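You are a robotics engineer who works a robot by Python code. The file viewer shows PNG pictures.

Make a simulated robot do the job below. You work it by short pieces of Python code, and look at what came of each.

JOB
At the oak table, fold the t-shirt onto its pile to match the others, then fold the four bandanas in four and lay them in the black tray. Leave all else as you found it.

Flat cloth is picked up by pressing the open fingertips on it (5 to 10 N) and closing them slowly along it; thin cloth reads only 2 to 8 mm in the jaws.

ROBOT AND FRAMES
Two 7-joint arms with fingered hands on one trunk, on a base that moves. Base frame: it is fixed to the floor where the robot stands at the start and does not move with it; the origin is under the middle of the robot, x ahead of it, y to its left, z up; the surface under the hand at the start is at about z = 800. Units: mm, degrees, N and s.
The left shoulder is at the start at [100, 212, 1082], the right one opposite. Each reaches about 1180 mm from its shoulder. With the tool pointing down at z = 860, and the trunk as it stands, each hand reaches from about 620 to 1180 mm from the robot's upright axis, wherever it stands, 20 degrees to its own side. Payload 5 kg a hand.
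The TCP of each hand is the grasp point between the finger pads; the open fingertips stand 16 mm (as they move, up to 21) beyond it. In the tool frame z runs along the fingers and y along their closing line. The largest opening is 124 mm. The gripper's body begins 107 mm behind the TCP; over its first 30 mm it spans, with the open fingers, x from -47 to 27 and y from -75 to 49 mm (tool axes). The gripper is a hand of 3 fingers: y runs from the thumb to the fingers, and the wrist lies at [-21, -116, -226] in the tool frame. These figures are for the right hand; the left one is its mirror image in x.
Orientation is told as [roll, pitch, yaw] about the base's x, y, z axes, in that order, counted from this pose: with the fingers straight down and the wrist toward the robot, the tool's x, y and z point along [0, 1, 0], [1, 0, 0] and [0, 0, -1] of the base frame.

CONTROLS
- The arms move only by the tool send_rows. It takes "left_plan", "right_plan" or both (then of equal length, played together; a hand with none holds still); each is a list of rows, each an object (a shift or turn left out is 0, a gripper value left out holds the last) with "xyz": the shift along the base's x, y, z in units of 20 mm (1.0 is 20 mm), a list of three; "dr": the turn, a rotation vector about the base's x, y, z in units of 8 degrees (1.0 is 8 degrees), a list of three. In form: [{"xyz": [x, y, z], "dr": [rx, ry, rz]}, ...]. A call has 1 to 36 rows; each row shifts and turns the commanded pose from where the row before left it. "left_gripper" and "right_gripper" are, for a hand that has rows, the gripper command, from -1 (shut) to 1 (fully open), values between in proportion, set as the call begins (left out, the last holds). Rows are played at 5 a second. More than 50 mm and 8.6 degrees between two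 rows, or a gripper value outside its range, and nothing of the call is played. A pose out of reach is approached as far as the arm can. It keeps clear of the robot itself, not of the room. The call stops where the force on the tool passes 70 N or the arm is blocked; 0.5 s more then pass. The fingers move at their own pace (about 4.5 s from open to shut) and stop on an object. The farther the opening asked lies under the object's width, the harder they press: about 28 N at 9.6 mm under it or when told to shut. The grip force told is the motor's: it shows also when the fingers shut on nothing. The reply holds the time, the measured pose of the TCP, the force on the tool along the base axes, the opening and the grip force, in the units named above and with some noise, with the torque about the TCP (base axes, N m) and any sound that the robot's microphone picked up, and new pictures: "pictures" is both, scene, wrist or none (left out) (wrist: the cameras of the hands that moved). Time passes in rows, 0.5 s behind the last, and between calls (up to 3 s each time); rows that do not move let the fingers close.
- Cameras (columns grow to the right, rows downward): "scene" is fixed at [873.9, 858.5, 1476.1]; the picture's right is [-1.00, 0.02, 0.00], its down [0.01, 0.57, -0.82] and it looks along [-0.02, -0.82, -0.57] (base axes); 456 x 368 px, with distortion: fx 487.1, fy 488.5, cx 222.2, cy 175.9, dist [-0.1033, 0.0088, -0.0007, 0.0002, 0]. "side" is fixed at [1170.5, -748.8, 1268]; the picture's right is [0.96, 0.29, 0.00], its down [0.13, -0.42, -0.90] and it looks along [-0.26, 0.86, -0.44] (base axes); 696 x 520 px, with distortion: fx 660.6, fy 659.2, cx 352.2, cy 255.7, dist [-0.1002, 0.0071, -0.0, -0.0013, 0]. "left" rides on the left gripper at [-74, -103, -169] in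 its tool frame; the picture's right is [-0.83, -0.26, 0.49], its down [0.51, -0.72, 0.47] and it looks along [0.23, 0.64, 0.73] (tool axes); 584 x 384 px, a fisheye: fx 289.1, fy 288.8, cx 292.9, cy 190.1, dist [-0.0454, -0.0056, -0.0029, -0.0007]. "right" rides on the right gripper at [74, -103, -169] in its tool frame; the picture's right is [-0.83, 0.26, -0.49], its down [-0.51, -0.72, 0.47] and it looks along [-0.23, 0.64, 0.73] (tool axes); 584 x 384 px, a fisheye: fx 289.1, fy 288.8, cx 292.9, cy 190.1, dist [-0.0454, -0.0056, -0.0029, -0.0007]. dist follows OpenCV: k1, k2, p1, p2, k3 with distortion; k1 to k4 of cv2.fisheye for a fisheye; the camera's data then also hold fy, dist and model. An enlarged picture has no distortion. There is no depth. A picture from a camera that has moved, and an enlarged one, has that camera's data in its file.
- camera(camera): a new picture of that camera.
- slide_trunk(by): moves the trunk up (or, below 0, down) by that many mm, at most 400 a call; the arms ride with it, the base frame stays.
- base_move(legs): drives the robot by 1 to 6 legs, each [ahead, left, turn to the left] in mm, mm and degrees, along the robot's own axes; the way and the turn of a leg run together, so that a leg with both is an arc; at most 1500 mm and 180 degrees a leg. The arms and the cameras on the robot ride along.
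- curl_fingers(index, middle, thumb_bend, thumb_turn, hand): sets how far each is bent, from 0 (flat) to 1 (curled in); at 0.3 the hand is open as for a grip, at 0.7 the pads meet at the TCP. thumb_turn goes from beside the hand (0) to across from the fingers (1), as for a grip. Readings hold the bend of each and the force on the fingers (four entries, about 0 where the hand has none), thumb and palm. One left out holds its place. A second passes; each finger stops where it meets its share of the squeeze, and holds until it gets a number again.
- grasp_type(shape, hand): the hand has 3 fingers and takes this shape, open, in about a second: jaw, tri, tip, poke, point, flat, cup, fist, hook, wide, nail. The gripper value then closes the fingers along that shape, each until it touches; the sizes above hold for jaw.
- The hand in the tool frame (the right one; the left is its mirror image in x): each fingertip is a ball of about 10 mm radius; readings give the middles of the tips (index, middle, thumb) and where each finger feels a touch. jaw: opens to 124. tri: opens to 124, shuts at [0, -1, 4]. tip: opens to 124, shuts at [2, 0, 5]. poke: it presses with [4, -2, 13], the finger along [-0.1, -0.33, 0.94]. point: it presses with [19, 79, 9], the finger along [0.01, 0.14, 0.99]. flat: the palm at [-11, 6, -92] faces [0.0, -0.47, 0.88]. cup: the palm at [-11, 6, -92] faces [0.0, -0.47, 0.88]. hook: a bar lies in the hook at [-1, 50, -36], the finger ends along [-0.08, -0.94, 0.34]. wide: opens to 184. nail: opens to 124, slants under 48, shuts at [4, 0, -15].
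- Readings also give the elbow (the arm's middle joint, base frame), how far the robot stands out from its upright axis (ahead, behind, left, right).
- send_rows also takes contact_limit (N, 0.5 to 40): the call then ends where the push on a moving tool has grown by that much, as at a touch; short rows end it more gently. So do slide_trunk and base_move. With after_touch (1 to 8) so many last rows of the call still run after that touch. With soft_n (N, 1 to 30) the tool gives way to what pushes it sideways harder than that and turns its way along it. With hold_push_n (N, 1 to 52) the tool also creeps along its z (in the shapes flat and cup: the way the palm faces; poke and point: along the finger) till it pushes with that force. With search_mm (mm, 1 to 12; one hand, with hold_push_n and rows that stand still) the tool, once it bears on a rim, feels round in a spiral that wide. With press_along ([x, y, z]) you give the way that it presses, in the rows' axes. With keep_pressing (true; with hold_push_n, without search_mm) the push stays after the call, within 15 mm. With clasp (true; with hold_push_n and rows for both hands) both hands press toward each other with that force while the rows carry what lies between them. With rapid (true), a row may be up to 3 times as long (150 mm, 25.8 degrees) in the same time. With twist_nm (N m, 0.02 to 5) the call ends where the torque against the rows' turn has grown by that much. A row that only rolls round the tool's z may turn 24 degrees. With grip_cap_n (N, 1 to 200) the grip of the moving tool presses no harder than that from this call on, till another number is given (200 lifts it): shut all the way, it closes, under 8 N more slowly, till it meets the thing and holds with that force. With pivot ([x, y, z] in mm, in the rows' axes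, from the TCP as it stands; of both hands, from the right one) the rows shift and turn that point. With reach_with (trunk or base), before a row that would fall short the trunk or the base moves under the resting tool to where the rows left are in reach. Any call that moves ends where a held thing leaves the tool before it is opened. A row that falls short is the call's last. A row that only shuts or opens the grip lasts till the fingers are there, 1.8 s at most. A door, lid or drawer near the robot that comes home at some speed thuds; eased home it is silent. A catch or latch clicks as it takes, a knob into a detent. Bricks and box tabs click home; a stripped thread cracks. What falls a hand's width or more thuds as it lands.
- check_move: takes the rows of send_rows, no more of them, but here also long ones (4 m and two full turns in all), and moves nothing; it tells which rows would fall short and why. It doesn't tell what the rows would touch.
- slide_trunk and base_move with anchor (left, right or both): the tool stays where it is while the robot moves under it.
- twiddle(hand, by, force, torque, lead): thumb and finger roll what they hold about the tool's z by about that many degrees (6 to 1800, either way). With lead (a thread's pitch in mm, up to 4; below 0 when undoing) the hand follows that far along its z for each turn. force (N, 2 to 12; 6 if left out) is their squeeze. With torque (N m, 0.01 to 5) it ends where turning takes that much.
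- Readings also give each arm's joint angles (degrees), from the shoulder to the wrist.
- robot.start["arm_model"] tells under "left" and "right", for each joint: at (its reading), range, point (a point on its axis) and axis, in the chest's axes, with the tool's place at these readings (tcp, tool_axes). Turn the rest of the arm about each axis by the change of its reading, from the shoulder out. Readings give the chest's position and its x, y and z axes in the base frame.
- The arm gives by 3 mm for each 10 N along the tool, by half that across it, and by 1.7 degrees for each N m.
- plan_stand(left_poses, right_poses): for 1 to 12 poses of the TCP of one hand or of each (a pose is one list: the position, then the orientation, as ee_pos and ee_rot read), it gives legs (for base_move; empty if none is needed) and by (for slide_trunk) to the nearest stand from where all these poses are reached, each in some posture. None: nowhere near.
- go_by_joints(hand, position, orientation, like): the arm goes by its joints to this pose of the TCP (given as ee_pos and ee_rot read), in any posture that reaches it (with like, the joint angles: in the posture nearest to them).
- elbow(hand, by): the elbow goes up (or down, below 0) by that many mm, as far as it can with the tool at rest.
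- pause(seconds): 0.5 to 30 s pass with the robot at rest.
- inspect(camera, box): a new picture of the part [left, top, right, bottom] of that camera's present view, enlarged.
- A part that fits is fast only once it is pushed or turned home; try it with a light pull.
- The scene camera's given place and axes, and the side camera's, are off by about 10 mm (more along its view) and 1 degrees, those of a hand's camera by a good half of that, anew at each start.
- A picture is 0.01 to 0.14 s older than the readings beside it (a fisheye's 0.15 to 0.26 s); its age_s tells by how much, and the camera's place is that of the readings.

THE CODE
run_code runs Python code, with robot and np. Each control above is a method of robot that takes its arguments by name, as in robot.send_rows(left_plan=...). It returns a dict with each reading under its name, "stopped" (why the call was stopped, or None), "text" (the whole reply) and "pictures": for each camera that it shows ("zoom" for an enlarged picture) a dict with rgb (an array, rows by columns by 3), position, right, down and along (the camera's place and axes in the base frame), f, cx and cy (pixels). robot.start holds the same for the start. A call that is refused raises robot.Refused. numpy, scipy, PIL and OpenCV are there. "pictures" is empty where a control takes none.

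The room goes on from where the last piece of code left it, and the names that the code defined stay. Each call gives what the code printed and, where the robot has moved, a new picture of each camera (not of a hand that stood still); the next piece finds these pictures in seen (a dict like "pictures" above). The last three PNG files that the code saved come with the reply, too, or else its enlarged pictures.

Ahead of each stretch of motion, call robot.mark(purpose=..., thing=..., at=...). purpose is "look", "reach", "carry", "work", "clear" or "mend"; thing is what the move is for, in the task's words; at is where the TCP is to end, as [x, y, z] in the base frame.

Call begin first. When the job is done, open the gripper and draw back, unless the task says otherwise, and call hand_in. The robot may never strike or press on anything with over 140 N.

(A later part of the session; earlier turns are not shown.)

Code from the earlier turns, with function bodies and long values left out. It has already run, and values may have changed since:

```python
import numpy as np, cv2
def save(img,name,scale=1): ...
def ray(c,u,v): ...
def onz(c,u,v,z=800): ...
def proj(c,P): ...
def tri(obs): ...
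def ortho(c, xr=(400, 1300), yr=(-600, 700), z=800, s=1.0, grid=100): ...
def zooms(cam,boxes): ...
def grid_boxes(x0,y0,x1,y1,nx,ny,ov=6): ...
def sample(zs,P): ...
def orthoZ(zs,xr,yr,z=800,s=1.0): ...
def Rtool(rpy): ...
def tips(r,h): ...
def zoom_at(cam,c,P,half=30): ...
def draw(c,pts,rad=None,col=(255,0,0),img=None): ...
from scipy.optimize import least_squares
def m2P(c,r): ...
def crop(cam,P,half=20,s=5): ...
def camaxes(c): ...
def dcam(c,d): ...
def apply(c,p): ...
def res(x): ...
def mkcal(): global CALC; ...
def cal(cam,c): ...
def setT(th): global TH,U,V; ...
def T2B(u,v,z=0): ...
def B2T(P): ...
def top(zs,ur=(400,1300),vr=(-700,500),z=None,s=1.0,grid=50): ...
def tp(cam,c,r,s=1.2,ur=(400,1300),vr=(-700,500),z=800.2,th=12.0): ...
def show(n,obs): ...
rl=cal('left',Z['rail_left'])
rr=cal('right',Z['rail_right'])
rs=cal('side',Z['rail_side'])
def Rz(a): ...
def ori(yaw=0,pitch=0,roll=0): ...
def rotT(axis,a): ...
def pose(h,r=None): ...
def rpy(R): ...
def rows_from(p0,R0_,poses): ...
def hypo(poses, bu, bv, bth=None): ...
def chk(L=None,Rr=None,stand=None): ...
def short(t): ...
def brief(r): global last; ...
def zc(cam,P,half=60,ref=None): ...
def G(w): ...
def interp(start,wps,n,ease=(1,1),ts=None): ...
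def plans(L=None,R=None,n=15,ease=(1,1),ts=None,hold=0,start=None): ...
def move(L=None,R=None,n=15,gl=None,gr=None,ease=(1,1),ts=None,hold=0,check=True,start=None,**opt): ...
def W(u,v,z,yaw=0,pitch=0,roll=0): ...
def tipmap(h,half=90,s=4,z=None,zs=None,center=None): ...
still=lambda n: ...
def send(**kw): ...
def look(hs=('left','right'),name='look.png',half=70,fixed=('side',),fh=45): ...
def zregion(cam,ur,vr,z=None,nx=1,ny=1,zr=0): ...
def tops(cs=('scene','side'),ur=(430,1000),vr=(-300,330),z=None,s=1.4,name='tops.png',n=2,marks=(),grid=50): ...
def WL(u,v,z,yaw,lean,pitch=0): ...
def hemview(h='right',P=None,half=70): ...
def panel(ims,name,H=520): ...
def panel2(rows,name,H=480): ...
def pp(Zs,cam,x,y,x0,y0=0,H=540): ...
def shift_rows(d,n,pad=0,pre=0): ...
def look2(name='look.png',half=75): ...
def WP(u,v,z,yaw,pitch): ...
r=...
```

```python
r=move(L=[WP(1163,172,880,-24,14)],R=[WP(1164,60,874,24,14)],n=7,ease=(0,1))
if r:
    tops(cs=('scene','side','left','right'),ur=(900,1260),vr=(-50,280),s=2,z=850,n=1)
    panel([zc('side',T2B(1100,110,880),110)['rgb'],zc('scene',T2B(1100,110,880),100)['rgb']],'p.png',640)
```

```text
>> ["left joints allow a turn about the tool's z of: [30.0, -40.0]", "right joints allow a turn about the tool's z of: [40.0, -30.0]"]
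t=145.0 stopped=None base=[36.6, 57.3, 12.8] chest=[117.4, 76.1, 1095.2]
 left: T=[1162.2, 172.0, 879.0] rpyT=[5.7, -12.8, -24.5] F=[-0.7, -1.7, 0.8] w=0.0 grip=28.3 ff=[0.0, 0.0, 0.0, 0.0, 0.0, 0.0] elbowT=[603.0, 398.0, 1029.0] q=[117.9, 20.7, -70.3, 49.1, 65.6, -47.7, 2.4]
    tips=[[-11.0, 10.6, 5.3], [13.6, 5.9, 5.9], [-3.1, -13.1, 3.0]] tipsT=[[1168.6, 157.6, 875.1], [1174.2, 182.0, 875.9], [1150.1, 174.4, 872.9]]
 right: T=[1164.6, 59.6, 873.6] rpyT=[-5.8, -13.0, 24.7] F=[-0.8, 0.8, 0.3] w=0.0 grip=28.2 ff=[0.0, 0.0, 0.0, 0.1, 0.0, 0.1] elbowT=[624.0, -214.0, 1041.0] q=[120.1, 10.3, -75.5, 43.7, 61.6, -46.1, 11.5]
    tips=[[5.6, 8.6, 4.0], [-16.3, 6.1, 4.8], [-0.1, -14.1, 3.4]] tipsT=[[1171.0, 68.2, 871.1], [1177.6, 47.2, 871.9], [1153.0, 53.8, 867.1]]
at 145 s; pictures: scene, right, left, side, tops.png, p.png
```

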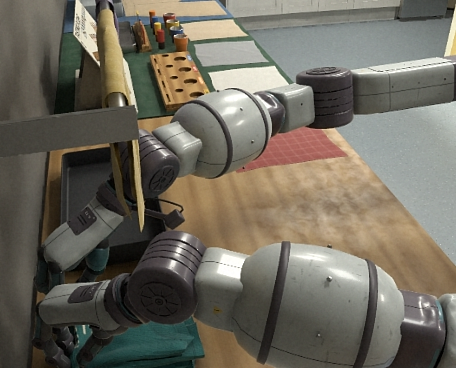

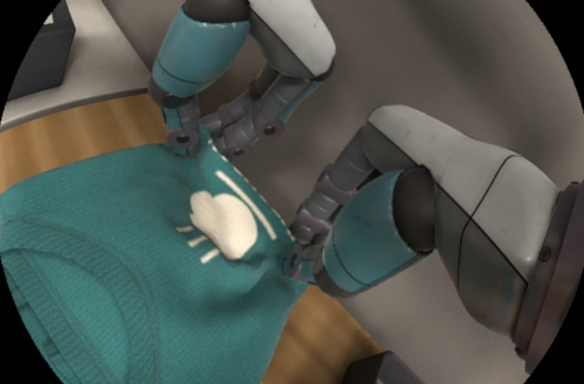

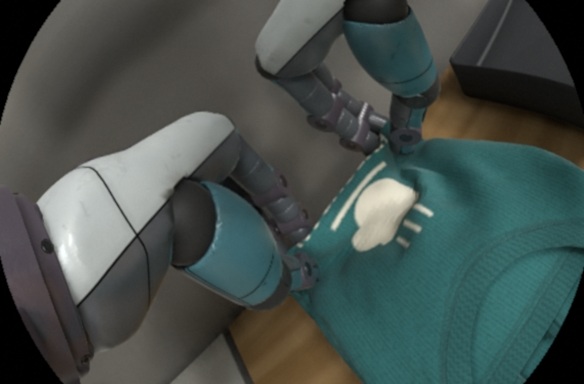

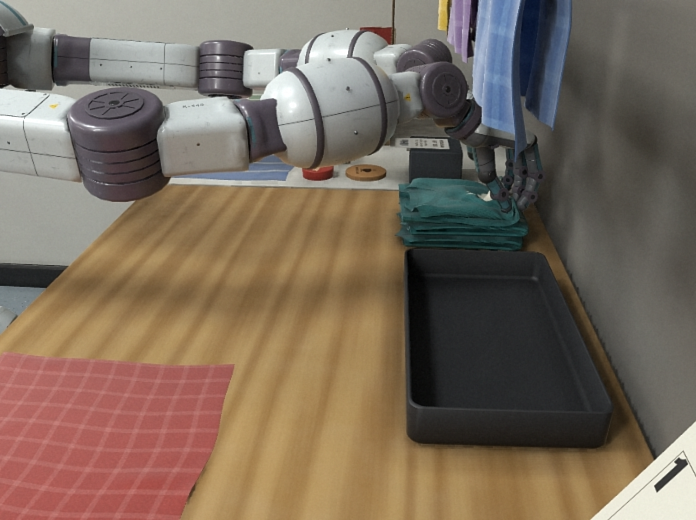

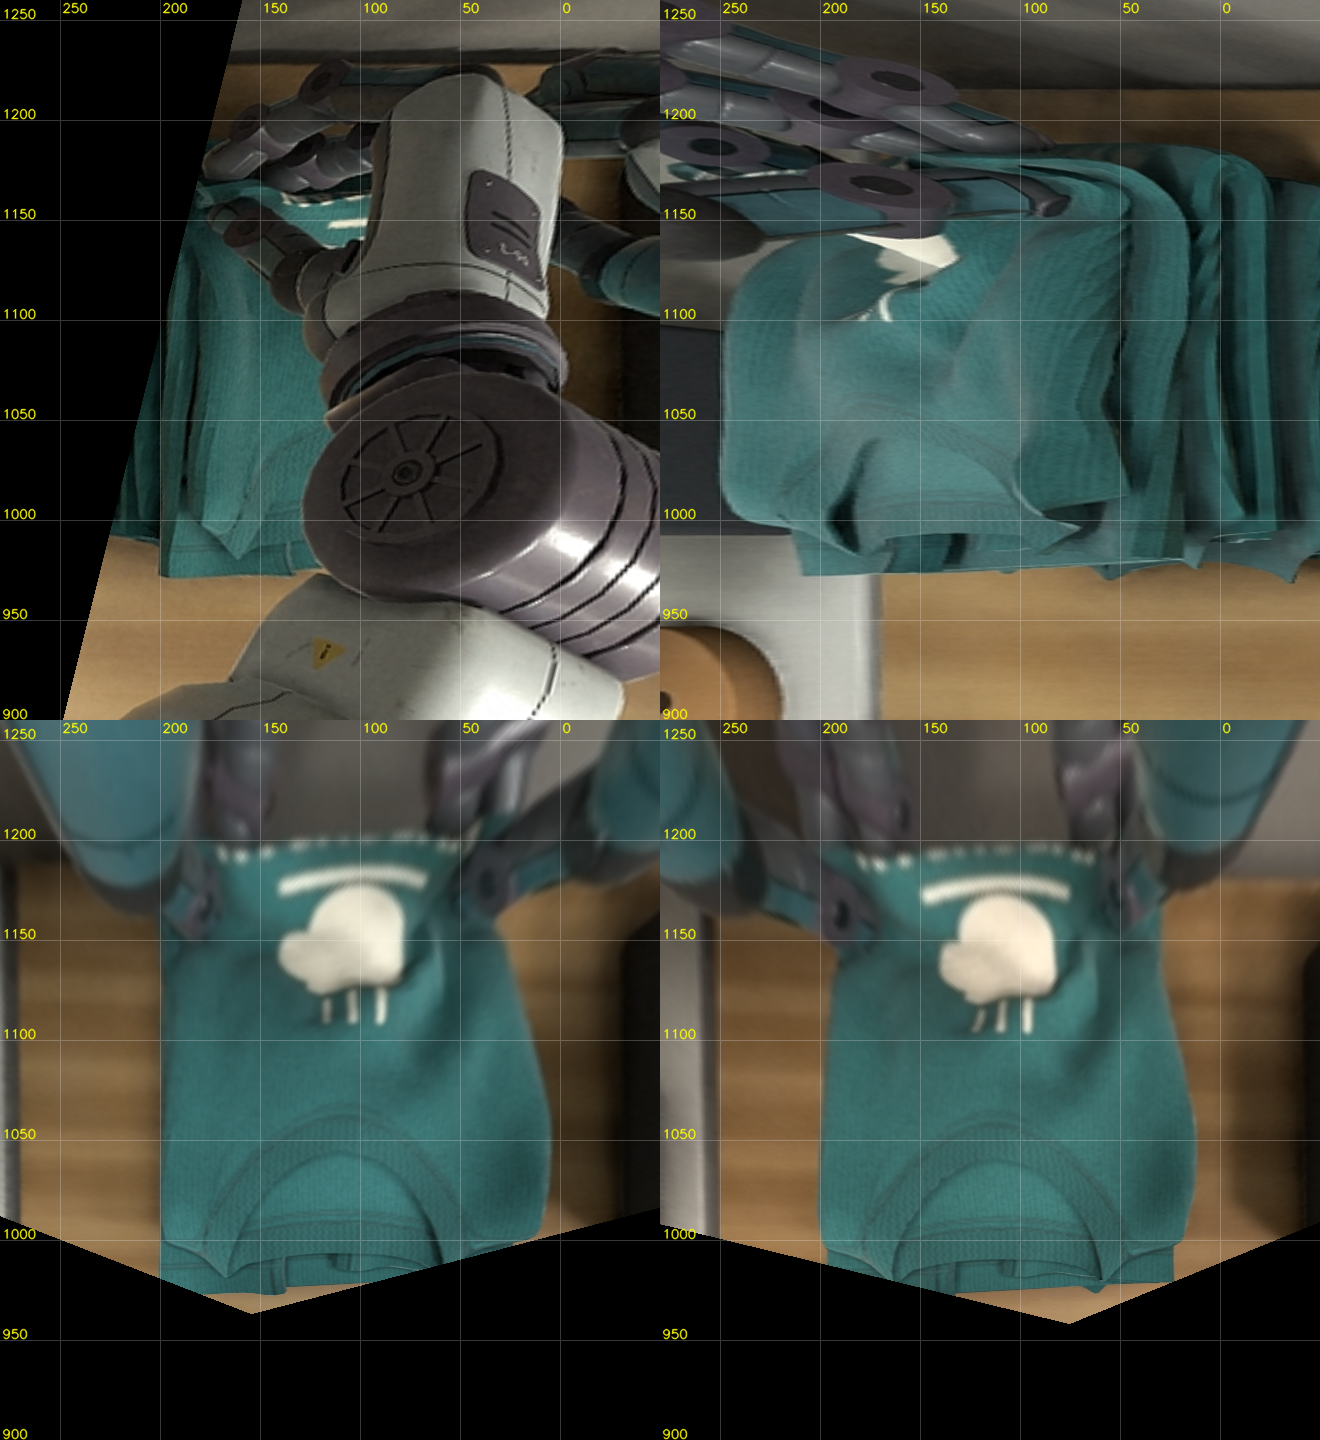

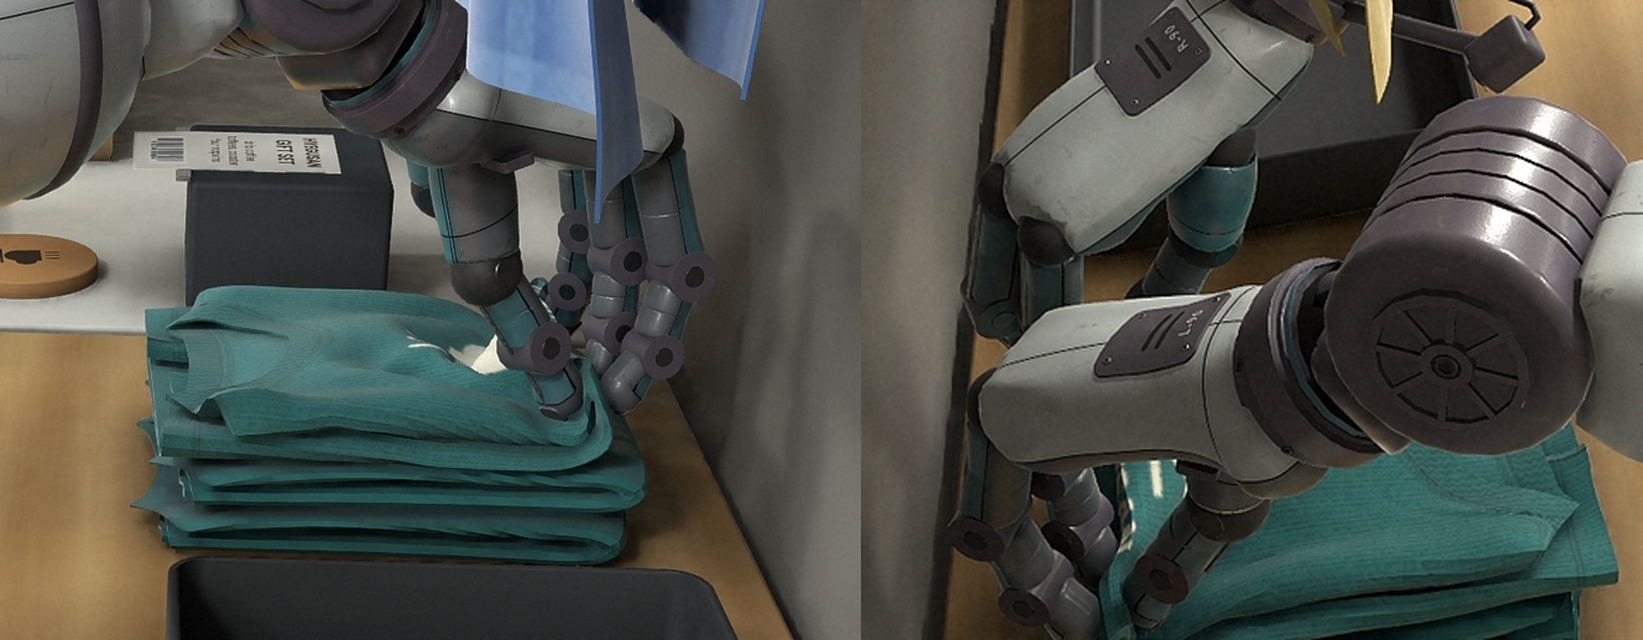

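```python
robot.mark(purpose='clear',thing='t-shirt',at=[float(a) for a in T2B(1178,65,880)])
r=send(left_plan=shift_rows((14,-5,5),7,2),right_plan=shift_rows((13,5,5),7,2),left_gripper=G(44),right_gripper=G(44))
panel([zc('side',T2B(1100,110,880),110)['rgb'],zc('left',T2B(1150,110,860),110)['rgb'],zc('right',T2B(1150,110,860),110)['rgb']],'p.png',560)
```

```text
t=146.9 stopped=None base=[36.6, 57.3, 12.8] chest=[117.4, 76.1, 1095.2]
 left: T=[1176.6, 167.6, 884.4] rpyT=[5.7, -12.9, -24.5] F=[-0.4, 0.0, 0.3] w=46.5 grip=0.0 ff=[0.1, 0.1, 0.0, 0.0, 0.0, 0.0] elbowT=[610.0, 376.0, 1035.0] q=[118.8, 17.9, -69.4, 43.8, 66.9, -47.2, -1.0]
    tips=[[-7.7, 32.3, 5.0], [15.7, 31.8, 5.0], [0.0, -33.2, 3.1]] tipsT=[[1203.4, 147.4, 886.0], [1212.2, 169.0, 888.2], [1147.9, 181.0, 874.0]]
 right: T=[1177.6, 64.4, 878.6] rpyT=[-5.8, -13.1, 24.7] F=[-0.1, -0.5, 0.3] w=43.7 grip=0.0 ff=[0.0, 0.0, 0.1, 0.0, 0.1, 0.1] elbowT=[626.0, -188.0, 1047.0] q=[120.8, 7.2, -74.4, 37.6, 63.3, -45.3, 7.5]
    tips=[[8.5, 31.5, 5.2], [-15.8, 31.4, 5.4], [-0.6, -33.2, 3.5]] tipsT=[[1203.4, 85.0, 879.9], [1213.0, 62.8, 882.0], [1149.3, 50.4, 867.7]]
at 147 s; pictures: scene, right, left, side, p.png
```

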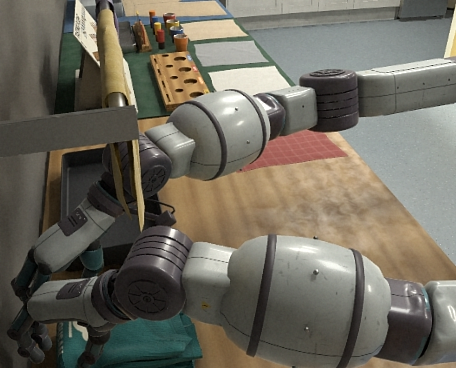

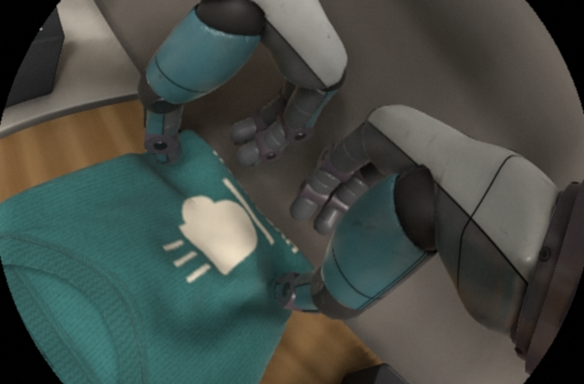

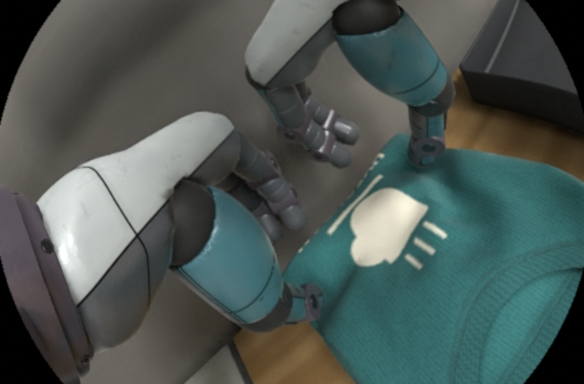

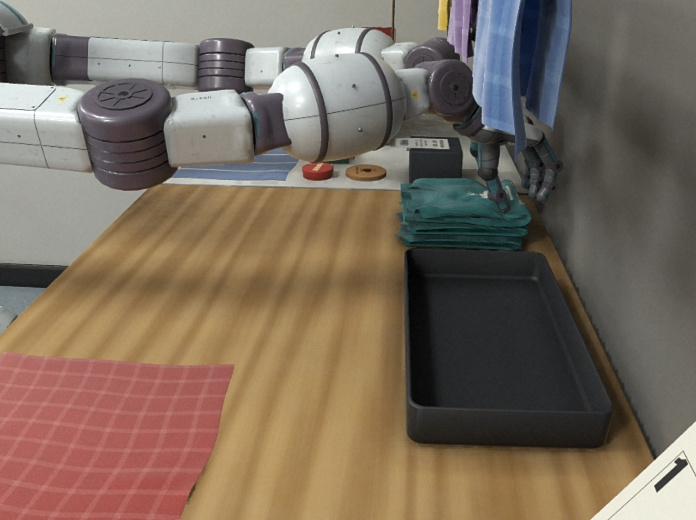

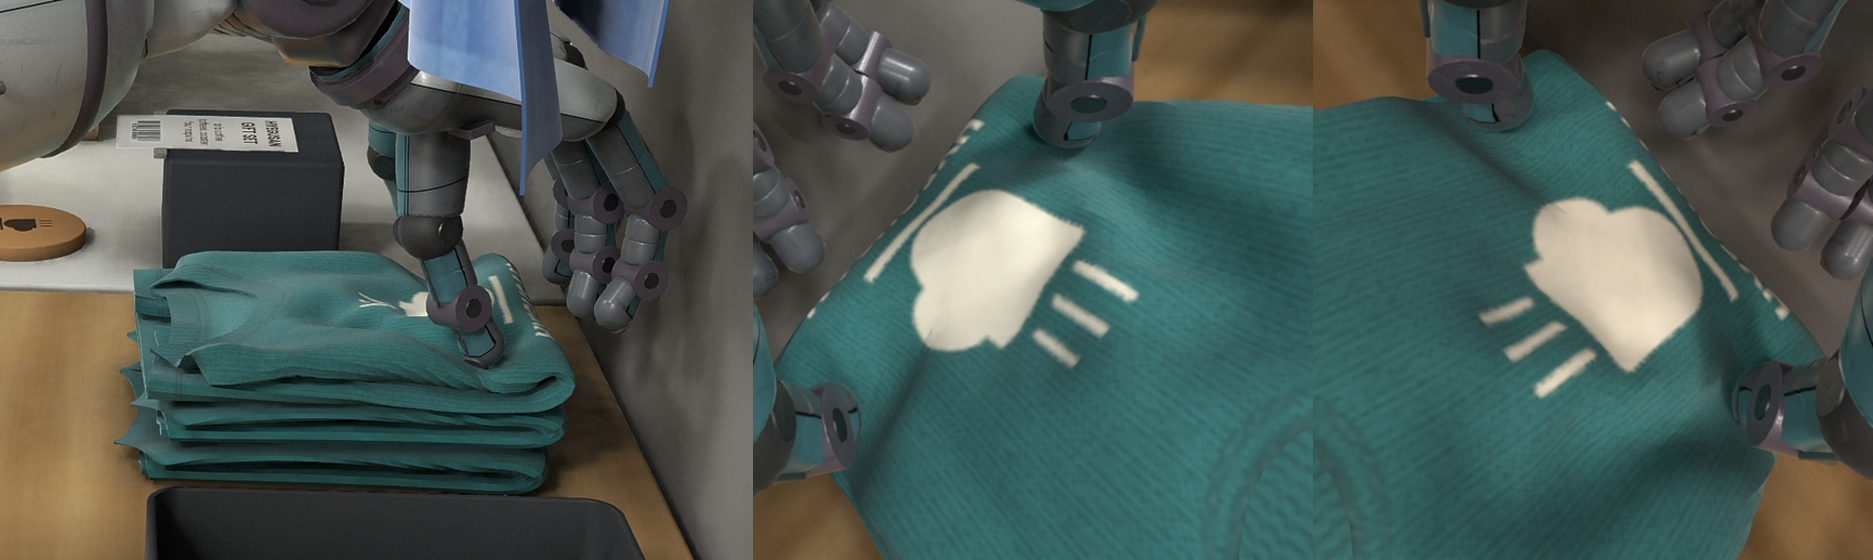

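```python
robot.mark(purpose='clear',thing='t-shirt',at=[float(a) for a in T2B(800,-10,960)])
r=move(L=[WP(1168,168,915,-24,22),WP(1060,160,940,-24,20),WP(800,150,965,-20,5)],R=[WP(1169,62,909,24,22),WP(1061,45,935,24,20),WP(800,-30,960,20,5)],n=16,ts=[0.2,0.5,1])
tops(cs=('scene','side','left','right'),ur=(900,1260),vr=(-50,280),s=2,z=860,n=1)
panel([zc('side',T2B(1085,110,850),80)['rgb'],zc('scene',T2B(1085,110,850),100)['rgb']],'p.png',640)
```

```text
>> ["left joints allow a turn about the tool's z of: [210.0, -130.0]", "right joints allow a turn about the tool's z of: [150.0, -210.0]"]
t=150.6 stopped=None base=[36.5, 57.3, 12.8] chest=[117.3, 75.9, 1095.3]
 left: T=[799.8, 149.9, 964.6] rpyT=[1.7, -4.5, -20.2] F=[-0.2, 0.1, 0.3] w=46.2 grip=0.1 ff=[0.0, 0.0, 0.1, 0.1, 0.1, 0.0] elbowT=[492.0, 592.0, 1058.0] q=[120.0, 47.7, -69.7, 116.8, 61.8, -78.4, 46.7]
    tips=[[-7.7, 32.3, 5.0], [15.7, 31.8, 5.0], [0.0, -33.2, 3.1]] tipsT=[[827.8, 131.6, 961.9], [835.3, 153.7, 962.6], [769.0, 161.4, 958.9]]
 right: T=[800.2, -30.3, 960.0] rpyT=[-1.8, -4.9, 20.2] F=[-0.1, 0.0, 0.2] w=43.4 grip=0.1 ff=[0.0, 0.0, 0.0, 0.1, 0.0, 0.0] elbowT=[505.0, -485.0, 1077.0] q=[123.7, 46.4, -75.0, 116.9, 61.2, -76.5, 50.4]
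    tips=[[8.5, 31.5, 5.2], [-15.8, 31.4, 5.4], [-0.6, -33.2, 3.5]] tipsT=[[827.2, -11.5, 957.2], [835.5, -34.3, 957.8], [769.7, -42.3, 953.7]]
at 151 s; pictures: scene, right, left, side, tops.png, p.png
```

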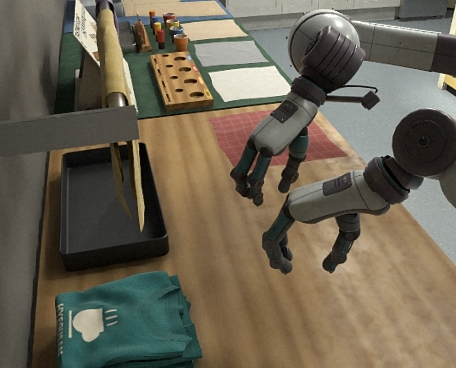

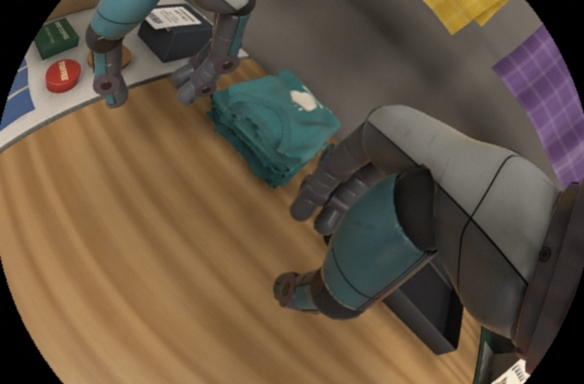

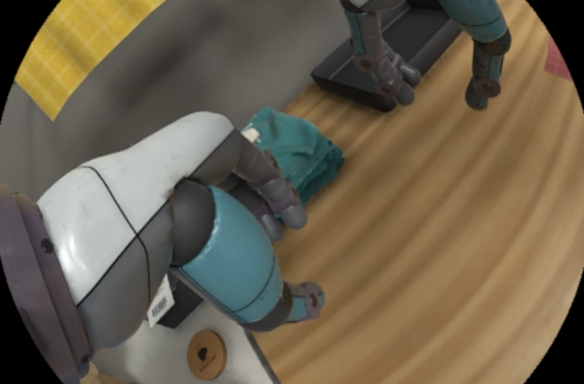

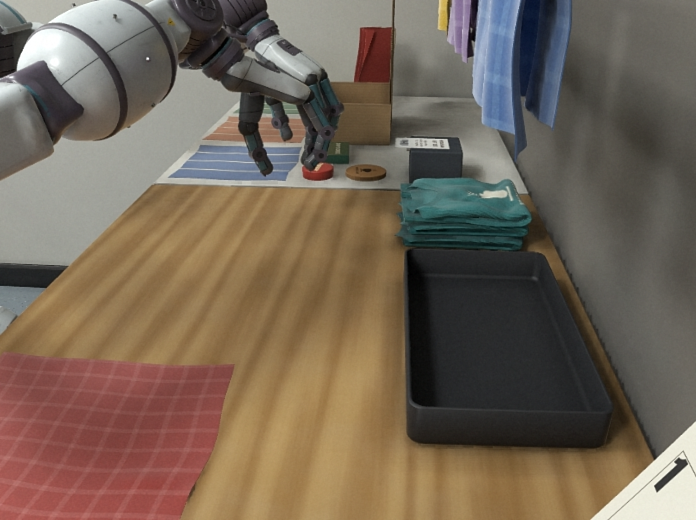

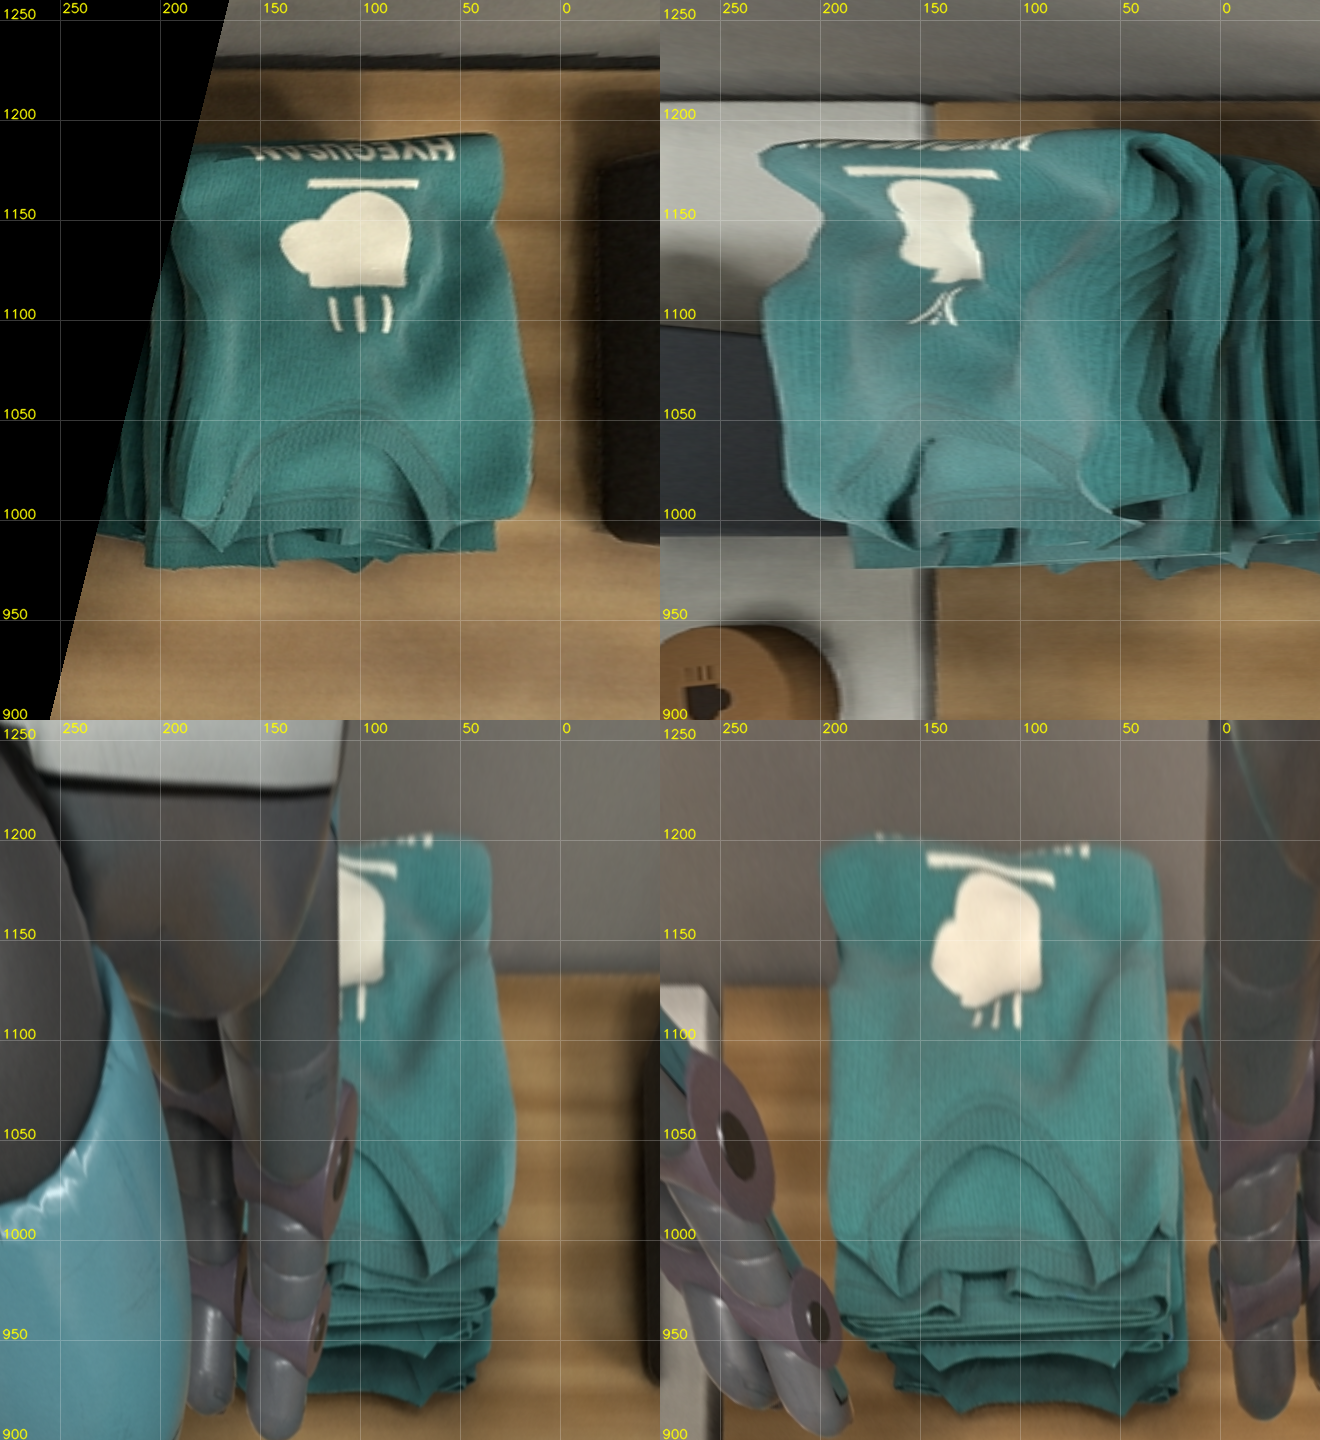

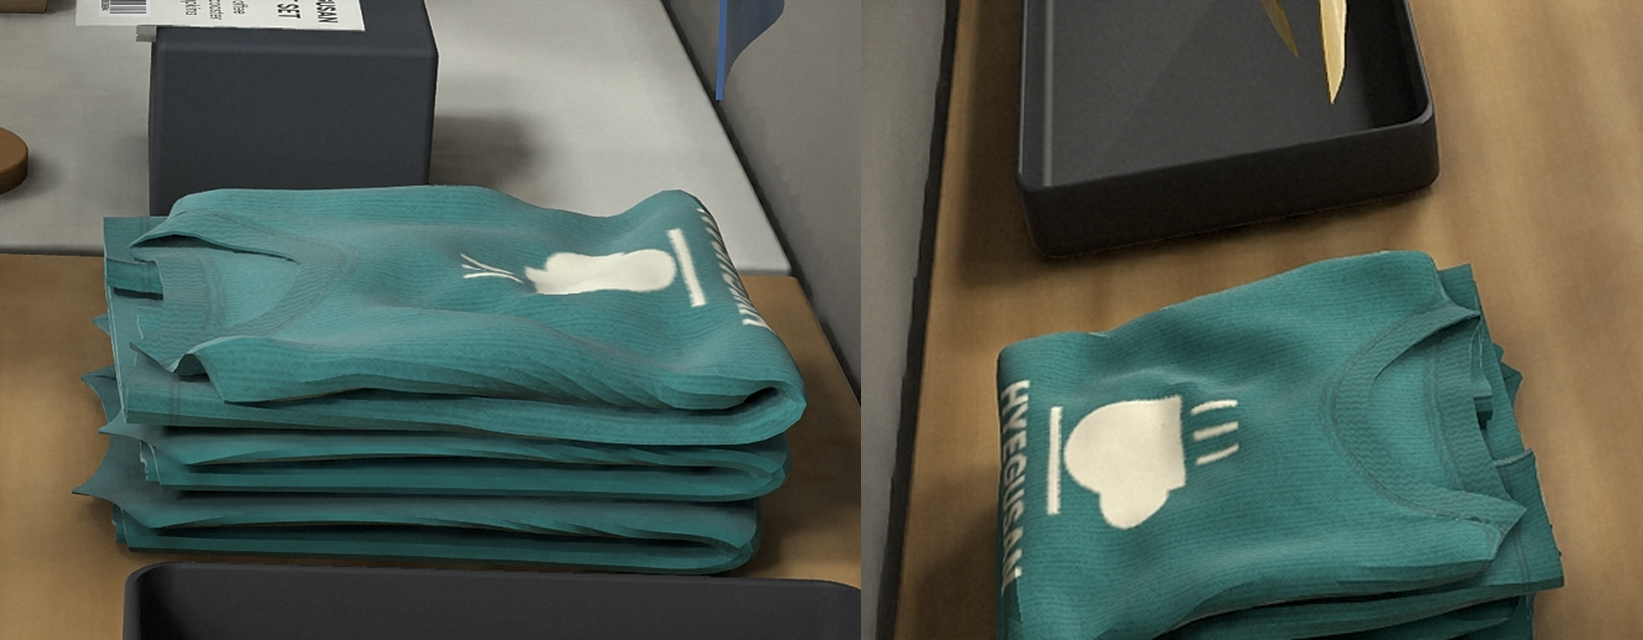

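```python
RZ={}
RZ['sc1']=cal('scene',robot.inspect(camera='scene',box=[70,70,170,150])['pictures']['zoom'])
RZ['sc2']=cal('scene',robot.inspect(camera='scene',box=[70,0,160,75])['pictures']['zoom'])
RZ['sc3']=cal('scene',robot.inspect(camera='scene',box=[70,150,180,240])['pictures']['zoom'])
RZ['r1']=cal('right',robot.inspect(camera='right',box=[380,0,584,200])['pictures']['zoom'])
RZ['l1']=cal('left',robot.inspect(camera='left',box=[0,0,200,160])['pictures']['zoom'])
RZ['sd']=cal('side',robot.inspect(camera='side',box=[425,0,525,80])['pictures']['zoom'])
panel2([[RZ['sc1']['rgb'],RZ['sc2']['rgb'],RZ['sc3']['rgb']],[RZ['r1']['rgb'],RZ['l1']['rgb'],RZ['sd']['rgb']]],'p.png',560)
print({k:v['rgb'].shape for k,v in RZ.items()})
```

```text
{'sc1': (373, 456, 3), 'sc2': (373, 456, 3), 'sc3': (373, 456, 3), 'r1': (584, 584, 3), 'l1': (584, 584, 3), 'sd': (517, 696, 3)}
at 151 s; pictures: none, as the robot has not moved
```

View /workdir/runs/start0/p.png

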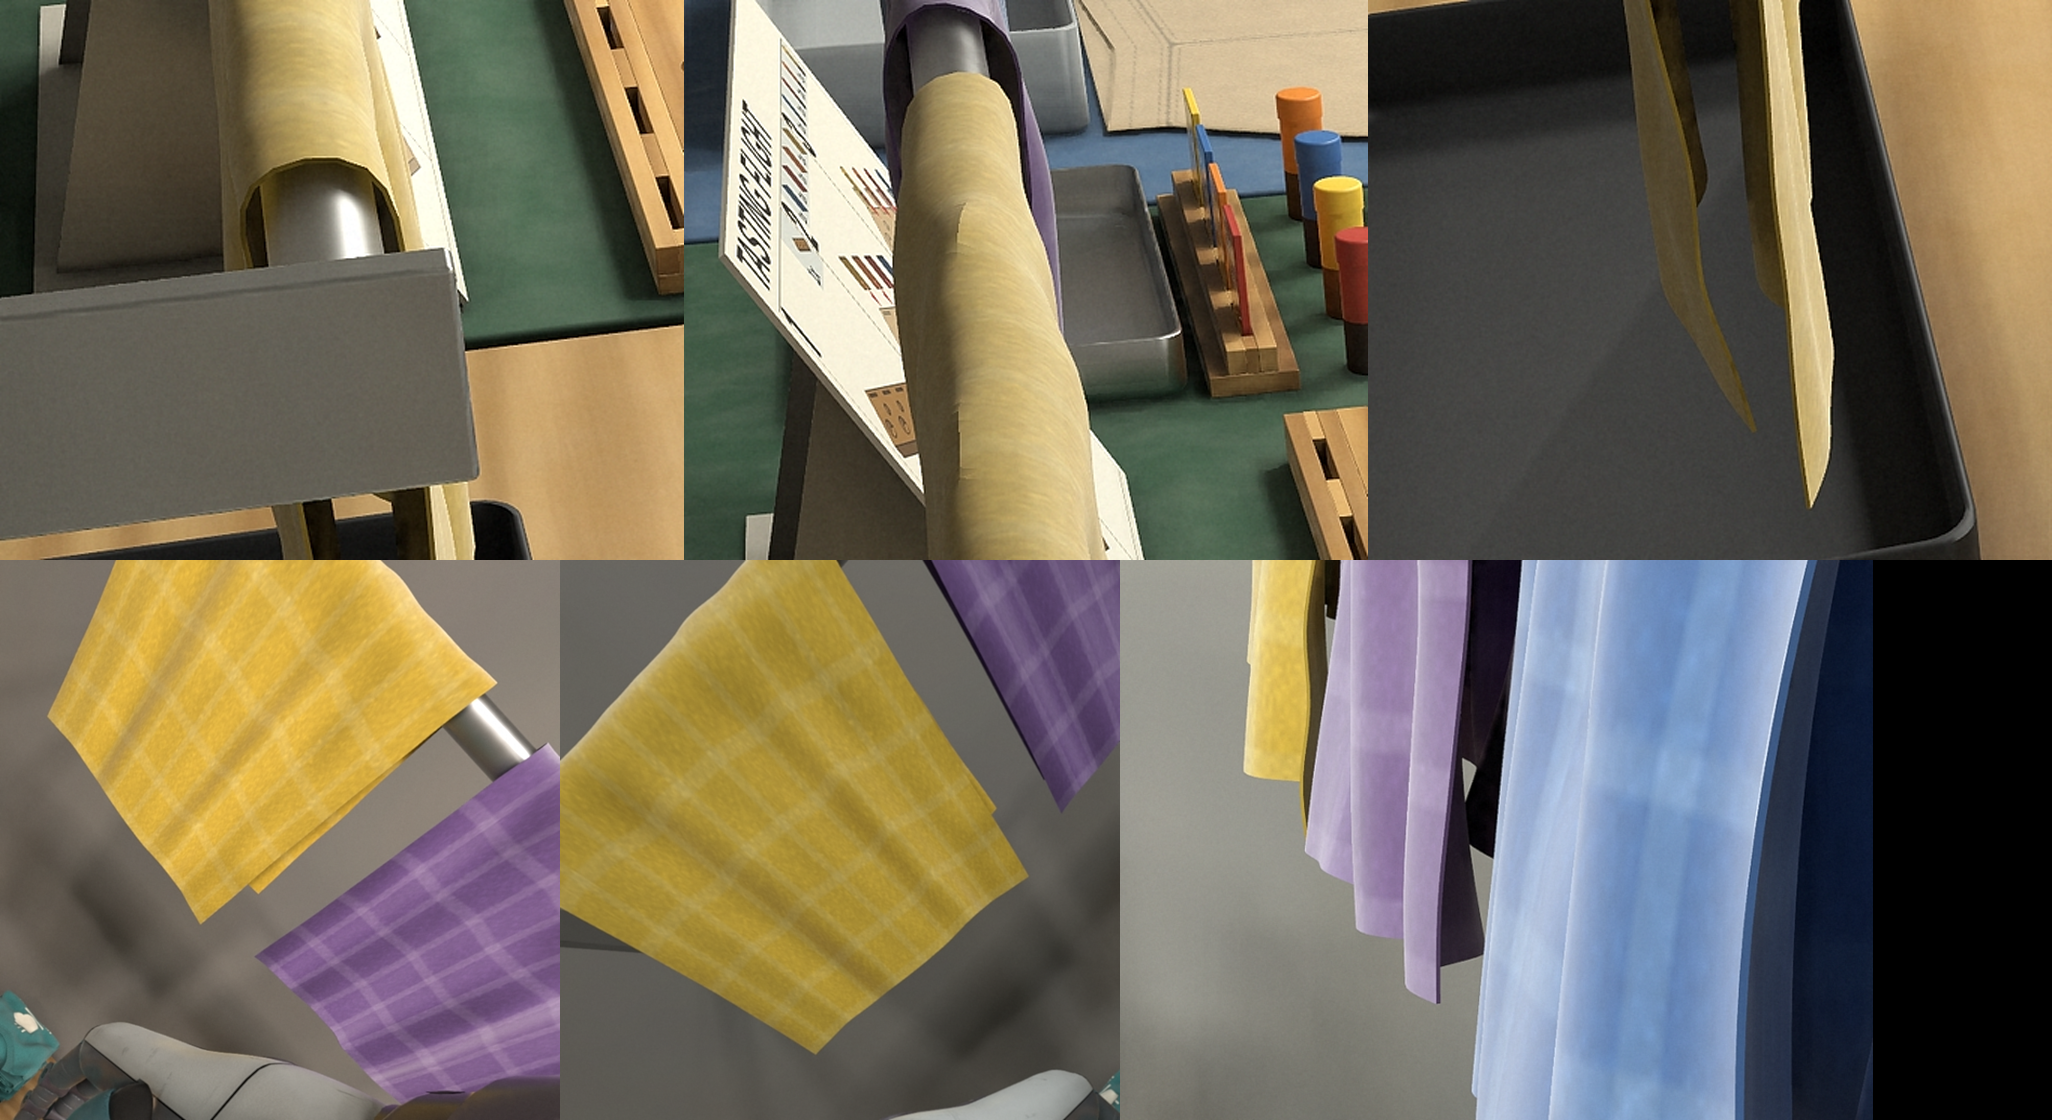

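```python
k1=373/560; k2=584/560
tang=[(RZ['sc1'],266*k1,240*k1),(RZ['sc1'],378*k1,225*k1),(RZ['sc2'],228*k1,70*k1),(RZ['sc2'],301*k1,55*k1),
(RZ['r1'],487*k2,137*k2),(RZ['r1'],531*k2,188*k2),(RZ['r1'],445*k2,172*k2),(RZ['r1'],489*k2,217*k2),
(rl,219,300),(rl,240,274),(rl,244,322),(rl,264,299),(rr,259,64),(rr,289,127),(rr,284,36),(rr,312,101)]
def rres(x):
    u0,z0,su,sz,rad=x; a=T2B(u0,0,z0); d=T2B(su,1,sz); d/=np.linalg.norm(d); out=[]
    for c,u,v in tang:
        o,e=ray(c,u,v); n=np.cross(e,d); n/=np.linalg.norm(n); out.append(abs((o-a)@n)-rad)
    return out+[su/0.003,sz/0.003]
s_=least_squares(rres,[1055,1298,0,0,9]); print(np.round(s_.x,4),np.round(s_.fun,1))
RU,RZc,RSU,RSZ,RR=s_.x
def onu(c,px,py,u):
    o,d=ray(c,px,py); t=(u-o@U)/(d@U); return B2T(o+t*d)
r1,l1,sc3=RZ['r1'],RZ['l1'],RZ['sc3']
show('Y front bottom L',[(r1,48*k2,155*k2),(l1,255*k2,493*k2)])
show('Y front bottom L (sc)',[(sc3,(1812-1368)*k1,507*k1),(rl,431,455)])
show('Y back bottom L',[(sc3,(1755-1368)*k1,431*k1),(rl,431,455)])
print('Y back bottom L, at v=263',[np.round(B2T(o+d*((263-o@V)/(d@V))),1) for o,d in [ray(sc3,(1755-1368)*k1,431*k1)]])
show('Y front bottom R',[(r1,201*k2,363*k2),(l1,468*k2,316*k2)])
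show('Y back bottom R',[(r1,258*k2,333*k2),(l1,436*k2,250*k2)])
show('P front bottom L',[(r1,255*k2,397*k2),(l1,502*k2,251*k2)])
print('Y top R',onu(r1,496*k2,124*k2,RU-8),'P top L',onu(r1,546*k2,184*k2,RU-8),'Y top L',onu(rl,237,263,RU-8))
print('P top R',onu(rr,283,30,RU-8),'B top L',onu(rr,318,97,RU-8),'B top R',onu(rr,408,320,RU-8),'bracket R',onu(rr,395,360,RU-20),'bracket L',onu(rl,186,295,RU-20))
o,d=ray(rs,465,399); print('B back bottom R at v=-625',B2T(o+d*((-625-o@V)/(d@V))))
```

```text
[ 1.0515098e+03  1.3016763e+03 -2.0000000e-04 -7.0000000e-04
  6.9078000e+00] [-6.6  7.2 -6.3  7.2 -1.2 -2.   1.8  1.5  0.1  0.3 -1.  -0.8 -0.8 -0.7
  0.8  0.7 -0.1 -0.2]
Y front bottom L [1055.3  273.5 1165.7] [0.3 0.3]
Y front bottom L (sc) [1038.7  263.3 1163.9] [0.9 0.9]
Y back bottom L [1044.8  259.7 1169.1] [8. 8.]
Y back bottom L, at v=263 [array([1045.9,  263. , 1182. ])]
Y front bottom R [1054.9    8.5 1143.6] [0.7 0.7]
Y back bottom R [1079.6   -9.8 1190.5] [0.7 0.7]
P front bottom L [1064.1  -58.8 1157.1] [1.6 1.6]
Y top R [1043.5097684   -11.66413524 1308.17513321] P top L [1043.5097684   -60.75494771 1306.86404079] Y top L [1043.5097684   257.36164302 1310.25359392]
P top R [1043.5097684  -322.87957084 1308.01308167] B top L [1043.5097684  -379.41404269 1310.4170315 ] B top R [1043.5097684  -642.24830947 1307.88333   ] bracket R [1031.5097684  -672.63283907 1286.06603646] bracket L [1031.5097684   297.6400861  1313.70175225]
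B back bottom R at v=-625 [1056.23136538 -625.         1175.99863348]
at 151 s; pictures: none, as the robot has not moved
```

```python
s_=least_squares(rres,[1044,1298,0,0,7]); print(np.round(s_.x,4),np.round(s_.fun,1))
RU,RZc,RSU,RSZ,RR=s_.x
print('Y top R',onu(r1,496*k2,124*k2,RU-5),'P top L',onu(r1,546*k2,184*k2,RU-5),'Y top L',onu(rl,237,263,RU-5))
print('P top R',onu(rr,283,30,RU-5),'B top L',onu(rr,318,97,RU-5),'B top R',onu(rr,408,320,RU-5))
for n,c,x,y,u in [('Y fb R',r1,201*k2,363*k2,RU-25),('Y fb R',l1,468*k2,316*k2,RU-25),('Y fb L',r1,48*k2,155*k2,RU-6),('Y fb L',l1,255*k2,493*k2,RU-6),('Y bb R',r1,258*k2,333*k2,RU+10),('Y bb R',l1,436*k2,250*k2,RU+10),('P fb L',r1,255*k2,397*k2,RU-8),('P fb L',l1,502*k2,251*k2,RU-8)]:
    print(n,np.round(onu(c,x,y,u),1))
sd=RZ['sd']; k3=517/560
def onv(c,px,py,v):
    o,d=ray(c,px,py); return np.round(B2T(o+d*((v-o@V)/(d@V))),1)
print('Y fb R side',onv(sd,(1305-1120)*k3,(830-560)*k3,0),'P fb R',onv(sd,(1438-1120)*k3,(1002-560)*k3,-305),'P fb L',onv(sd,(1306-1120)*k3,(852-560)*k3,-60),'P bb',onv(sd,(1480-1120)*k3,(855-560)*k3,-250))
```

```text
[ 1.0446988e+03  1.2993344e+03 -5.0000000e-04 -4.0000000e-04
  6.7385000e+00] [-0.1  0.5 -0.4  0.6 -1.9 -2.7  2.6  2.3  0.7  0.9 -1.5 -1.3 -1.1 -1.
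  1.3  1.2 -0.2 -0.1]
Y top R [1039.69878407  -11.51086267 1306.28208342] P top L [1039.69878407  -60.11474482 1304.98399568] Y top L [1039.69878407  256.80218579 1309.23029362]
P top R [1039.69878407 -321.85249328 1306.80467975] B top L [1039.69878407 -377.96374484 1309.19063347] B top R [1039.69878407 -638.83041924 1306.67589941]
Y fb R [1019.7    8.1 1140.6]
Y fb R [1019.7   18.3 1142.3]
Y fb L [1038.7  262.2 1164. ]
Y fb L [1038.7  266.8 1163.6]
Y bb R [1054.7   -9.  1185.5]
Y bb R [1054.7   -2.2 1187.1]
P fb L [1036.7  -54.5 1152.9]
P fb L [1036.7  -46.7 1156.3]
Y fb R side [1035.1   -0.  1149. ] P fb R [1036.7 -305.  1161.6] P fb L [1031.6  -60.  1152.1] P bb [1046.9 -250.  1176. ]
at 151 s; pictures: none, as the robot has not moved
```

```python
RU,RZc=1044.7,1299.3
def railpose(v,pitch,back=0,dz=0,du=0,yaw=0):
    R=rotT((0,1,0),-pitch)@ori(yaw); p=T2B(RU+du,v,RZc+dz)-R[:,2]*(4.5+back)
    return (p,R)
for pl in (20,30,45,60):
    L=[W(880,220,1200,0,pl),railpose(232,pl,60),railpose(232,pl),railpose(232,pl,40),W(860,232,1300,0,45),W(900,270,1000,0,45),W(825,270,828,0,45)]
    Rr=[W(880,0,1150,0,60),railpose(14,90,60),railpose(14,90),railpose(14,90,40),W(860,14,1300,0,45),W(900,20,1000,0,45),W(825,20,825,0,45)]
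    print(pl,short(chk(L,Rr)))
for stand in [(100,-250),(130,-250),(160,-250)]:
    for far in ('L','R'):
        ul,ur=(1130,1022) if far=='L' else (1022,1130)
        L=[W(ul-205,-180,822,-90),W(ul-200,-180,990,-90),W(ul,-100,990,-90),W(ul,-245,825,-90),W(ul,-440,990,-90),W(ul,-295,825,-90)]
        Rr=[W(ur-205,-180,815,90),W(ur-200,-180,985,90),W(ur,-100,985,90),W(ur,-245,820,90),W(ur,-440,985,90),W(ur,-295,820,90)]
        print(stand,far,short(chk(L,Rr,stand)))
```

```text
20 every row is in reach
30 every row is in reach
45 every row is in reach
60 every row is in reach
(100, -250) L left hand would fall short: row 3, 4, 5, 6 (row 3: the arm is stretched; short by 44.0 mm and 0.0 degrees; the last pose is in reach with the trunk moved by -200.0 mm; with reach_with the robot looks for a place from which the rows are in reach)
(100, -250) R left hand would fall short: row 4, 5, 6 (row 4: the arm would meet the other arm; short by 140.0 mm and 0.0 degrees; another posture of the arm reaches the last pose; with reach_with the robot looks for a place from which the rows are in reach) | right hand would fall short: row 3, 4, 5, 6 (row 3: the arm is stretched; short by 69.0 mm and 0.0 degrees; the last pose is in reach with the trunk moved by -150.0 mm; with reach_with the robot looks for a place from which the rows are in reach)
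(130, -250) L left hand would fall short: row 3, 4, 5, 6 (row 3: the arm is stretched; short by 13.0 mm and 0.0 degrees; the last pose is in reach with the trunk moved by -50.0 mm; with reach_with the robot looks for a place from which the rows are in reach)
(130, -250) R left hand would fall short: row 5 (row 5: the arm would meet the other arm; short by 11.0 mm and 0.0 degrees; another posture of the arm reaches the last pose; with reach_with the robot looks for a place from which the rows are in reach) | right hand would fall short: row 3, 4, 5, 6 (row 3: the arm is stretched; short by 40.0 mm and 0.0 degrees; another posture of the arm reaches the last pose; with reach_with the robot looks for a place from which the rows are in reach)
(160, -250) L left hand would fall short: row 5, 6 (row 5: the arm is stretched; short by 85.0 mm and 0.0 degrees; another posture of the arm reaches the last pose; with reach_with the robot looks for a place from which the rows are in reach)
(160, -250) R right hand would fall short: row 3 (row 3: the arm is stretched; short by 11.0 mm and 0.0 degrees; another posture of the arm reaches the last pose; with reach_with the robot looks for a place from which the rows are in reach)
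at 151 s; pictures: scene, side
```

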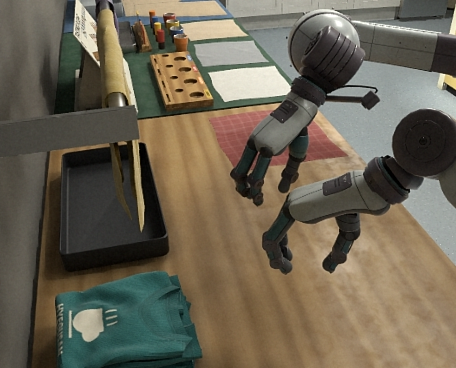

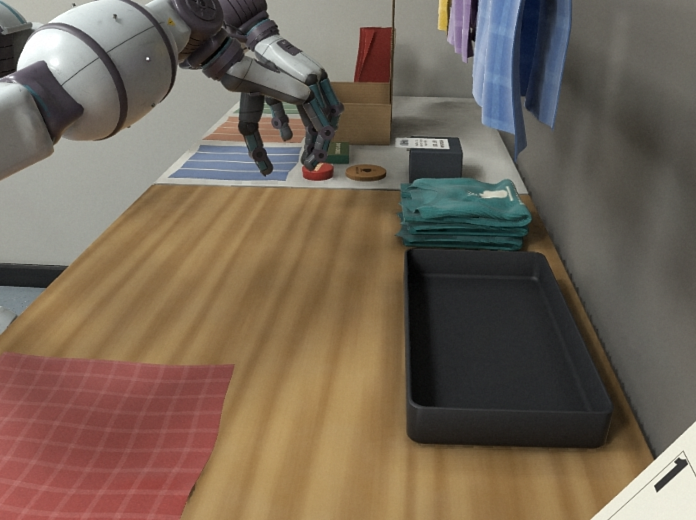

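```python
robot.mark(purpose='reach',thing='yellow bandana',at=[float(a) for a in railpose(14,85)[0]])
r=move(L=[W(870,205,1220,-6,25),railpose(228,35,70)],R=[W(870,-5,1160,6,55),railpose(16,85,70)],n=17,gl=38,gr=38)
if r:
    YL=zc('left',T2B(1040,200,1240),130); YR=zc('right',T2B(1040,60,1240),130)
    YL2=zc('left',T2B(1040,20,1230),100); YR2=zc('right',T2B(1040,240,1230),100)
    ims=[]
    for c in (YL,YR,YL2,YR2): ims.append(draw(c,[T2B(RU,v,RZc) for v in range(-60,301,20)]))
    panel2([ims[:2],ims[2:]],'p.png',700)
```

```text
>> ["left joints allow a turn about the tool's z of: [110.0, -120.0]", "right joints allow a turn about the tool's z of: [170.0, -80.0]"]
t=154.4 stopped=None base=[36.6, 57.3, 12.8] chest=[117.5, 76.2, 1095.5]
 left: T=[1002.5, 228.4, 1360.0] rpyT=[-0.1, -34.7, 0.2] F=[-1.1, 0.1, -0.1] w=36.3 grip=0.1 ff=[0.1, 0.1, 0.0, 0.0, 0.0, 0.0] elbowT=[539.0, 506.0, 1210.0] q=[141.9, 34.6, -63.1, 81.2, 47.5, -74.3, 41.6]
    tips=[[-7.9, 30.0, 4.4], [15.5, 28.7, 4.8], [0.6, -29.9, 4.3]] tipsT=[[1029.7, 220.5, 1373.5], [1028.8, 243.9, 1372.4], [980.3, 228.9, 1339.4]]
 right: T=[970.5, 16.6, 1305.5] rpyT=[0.9, -84.4, -1.0] F=[0.1, -0.5, 0.0] w=38.4 grip=0.0 ff=[0.1, 0.0, 0.0, 0.0, 0.1, 0.0] elbowT=[569.0, -395.0, 1085.0] q=[124.9, 33.1, -72.5, 104.4, -24.5, -66.3, 84.6]
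    tips=[[8.1, 29.0, 5.6], [-15.6, 28.9, 4.8], [-0.6, -30.2, 3.8]] tipsT=[[978.9, 24.6, 1333.8], [978.1, 0.9, 1333.8], [971.3, 16.0, 1275.1]]
at 154 s; pictures: scene, right, left, side, p.png
```

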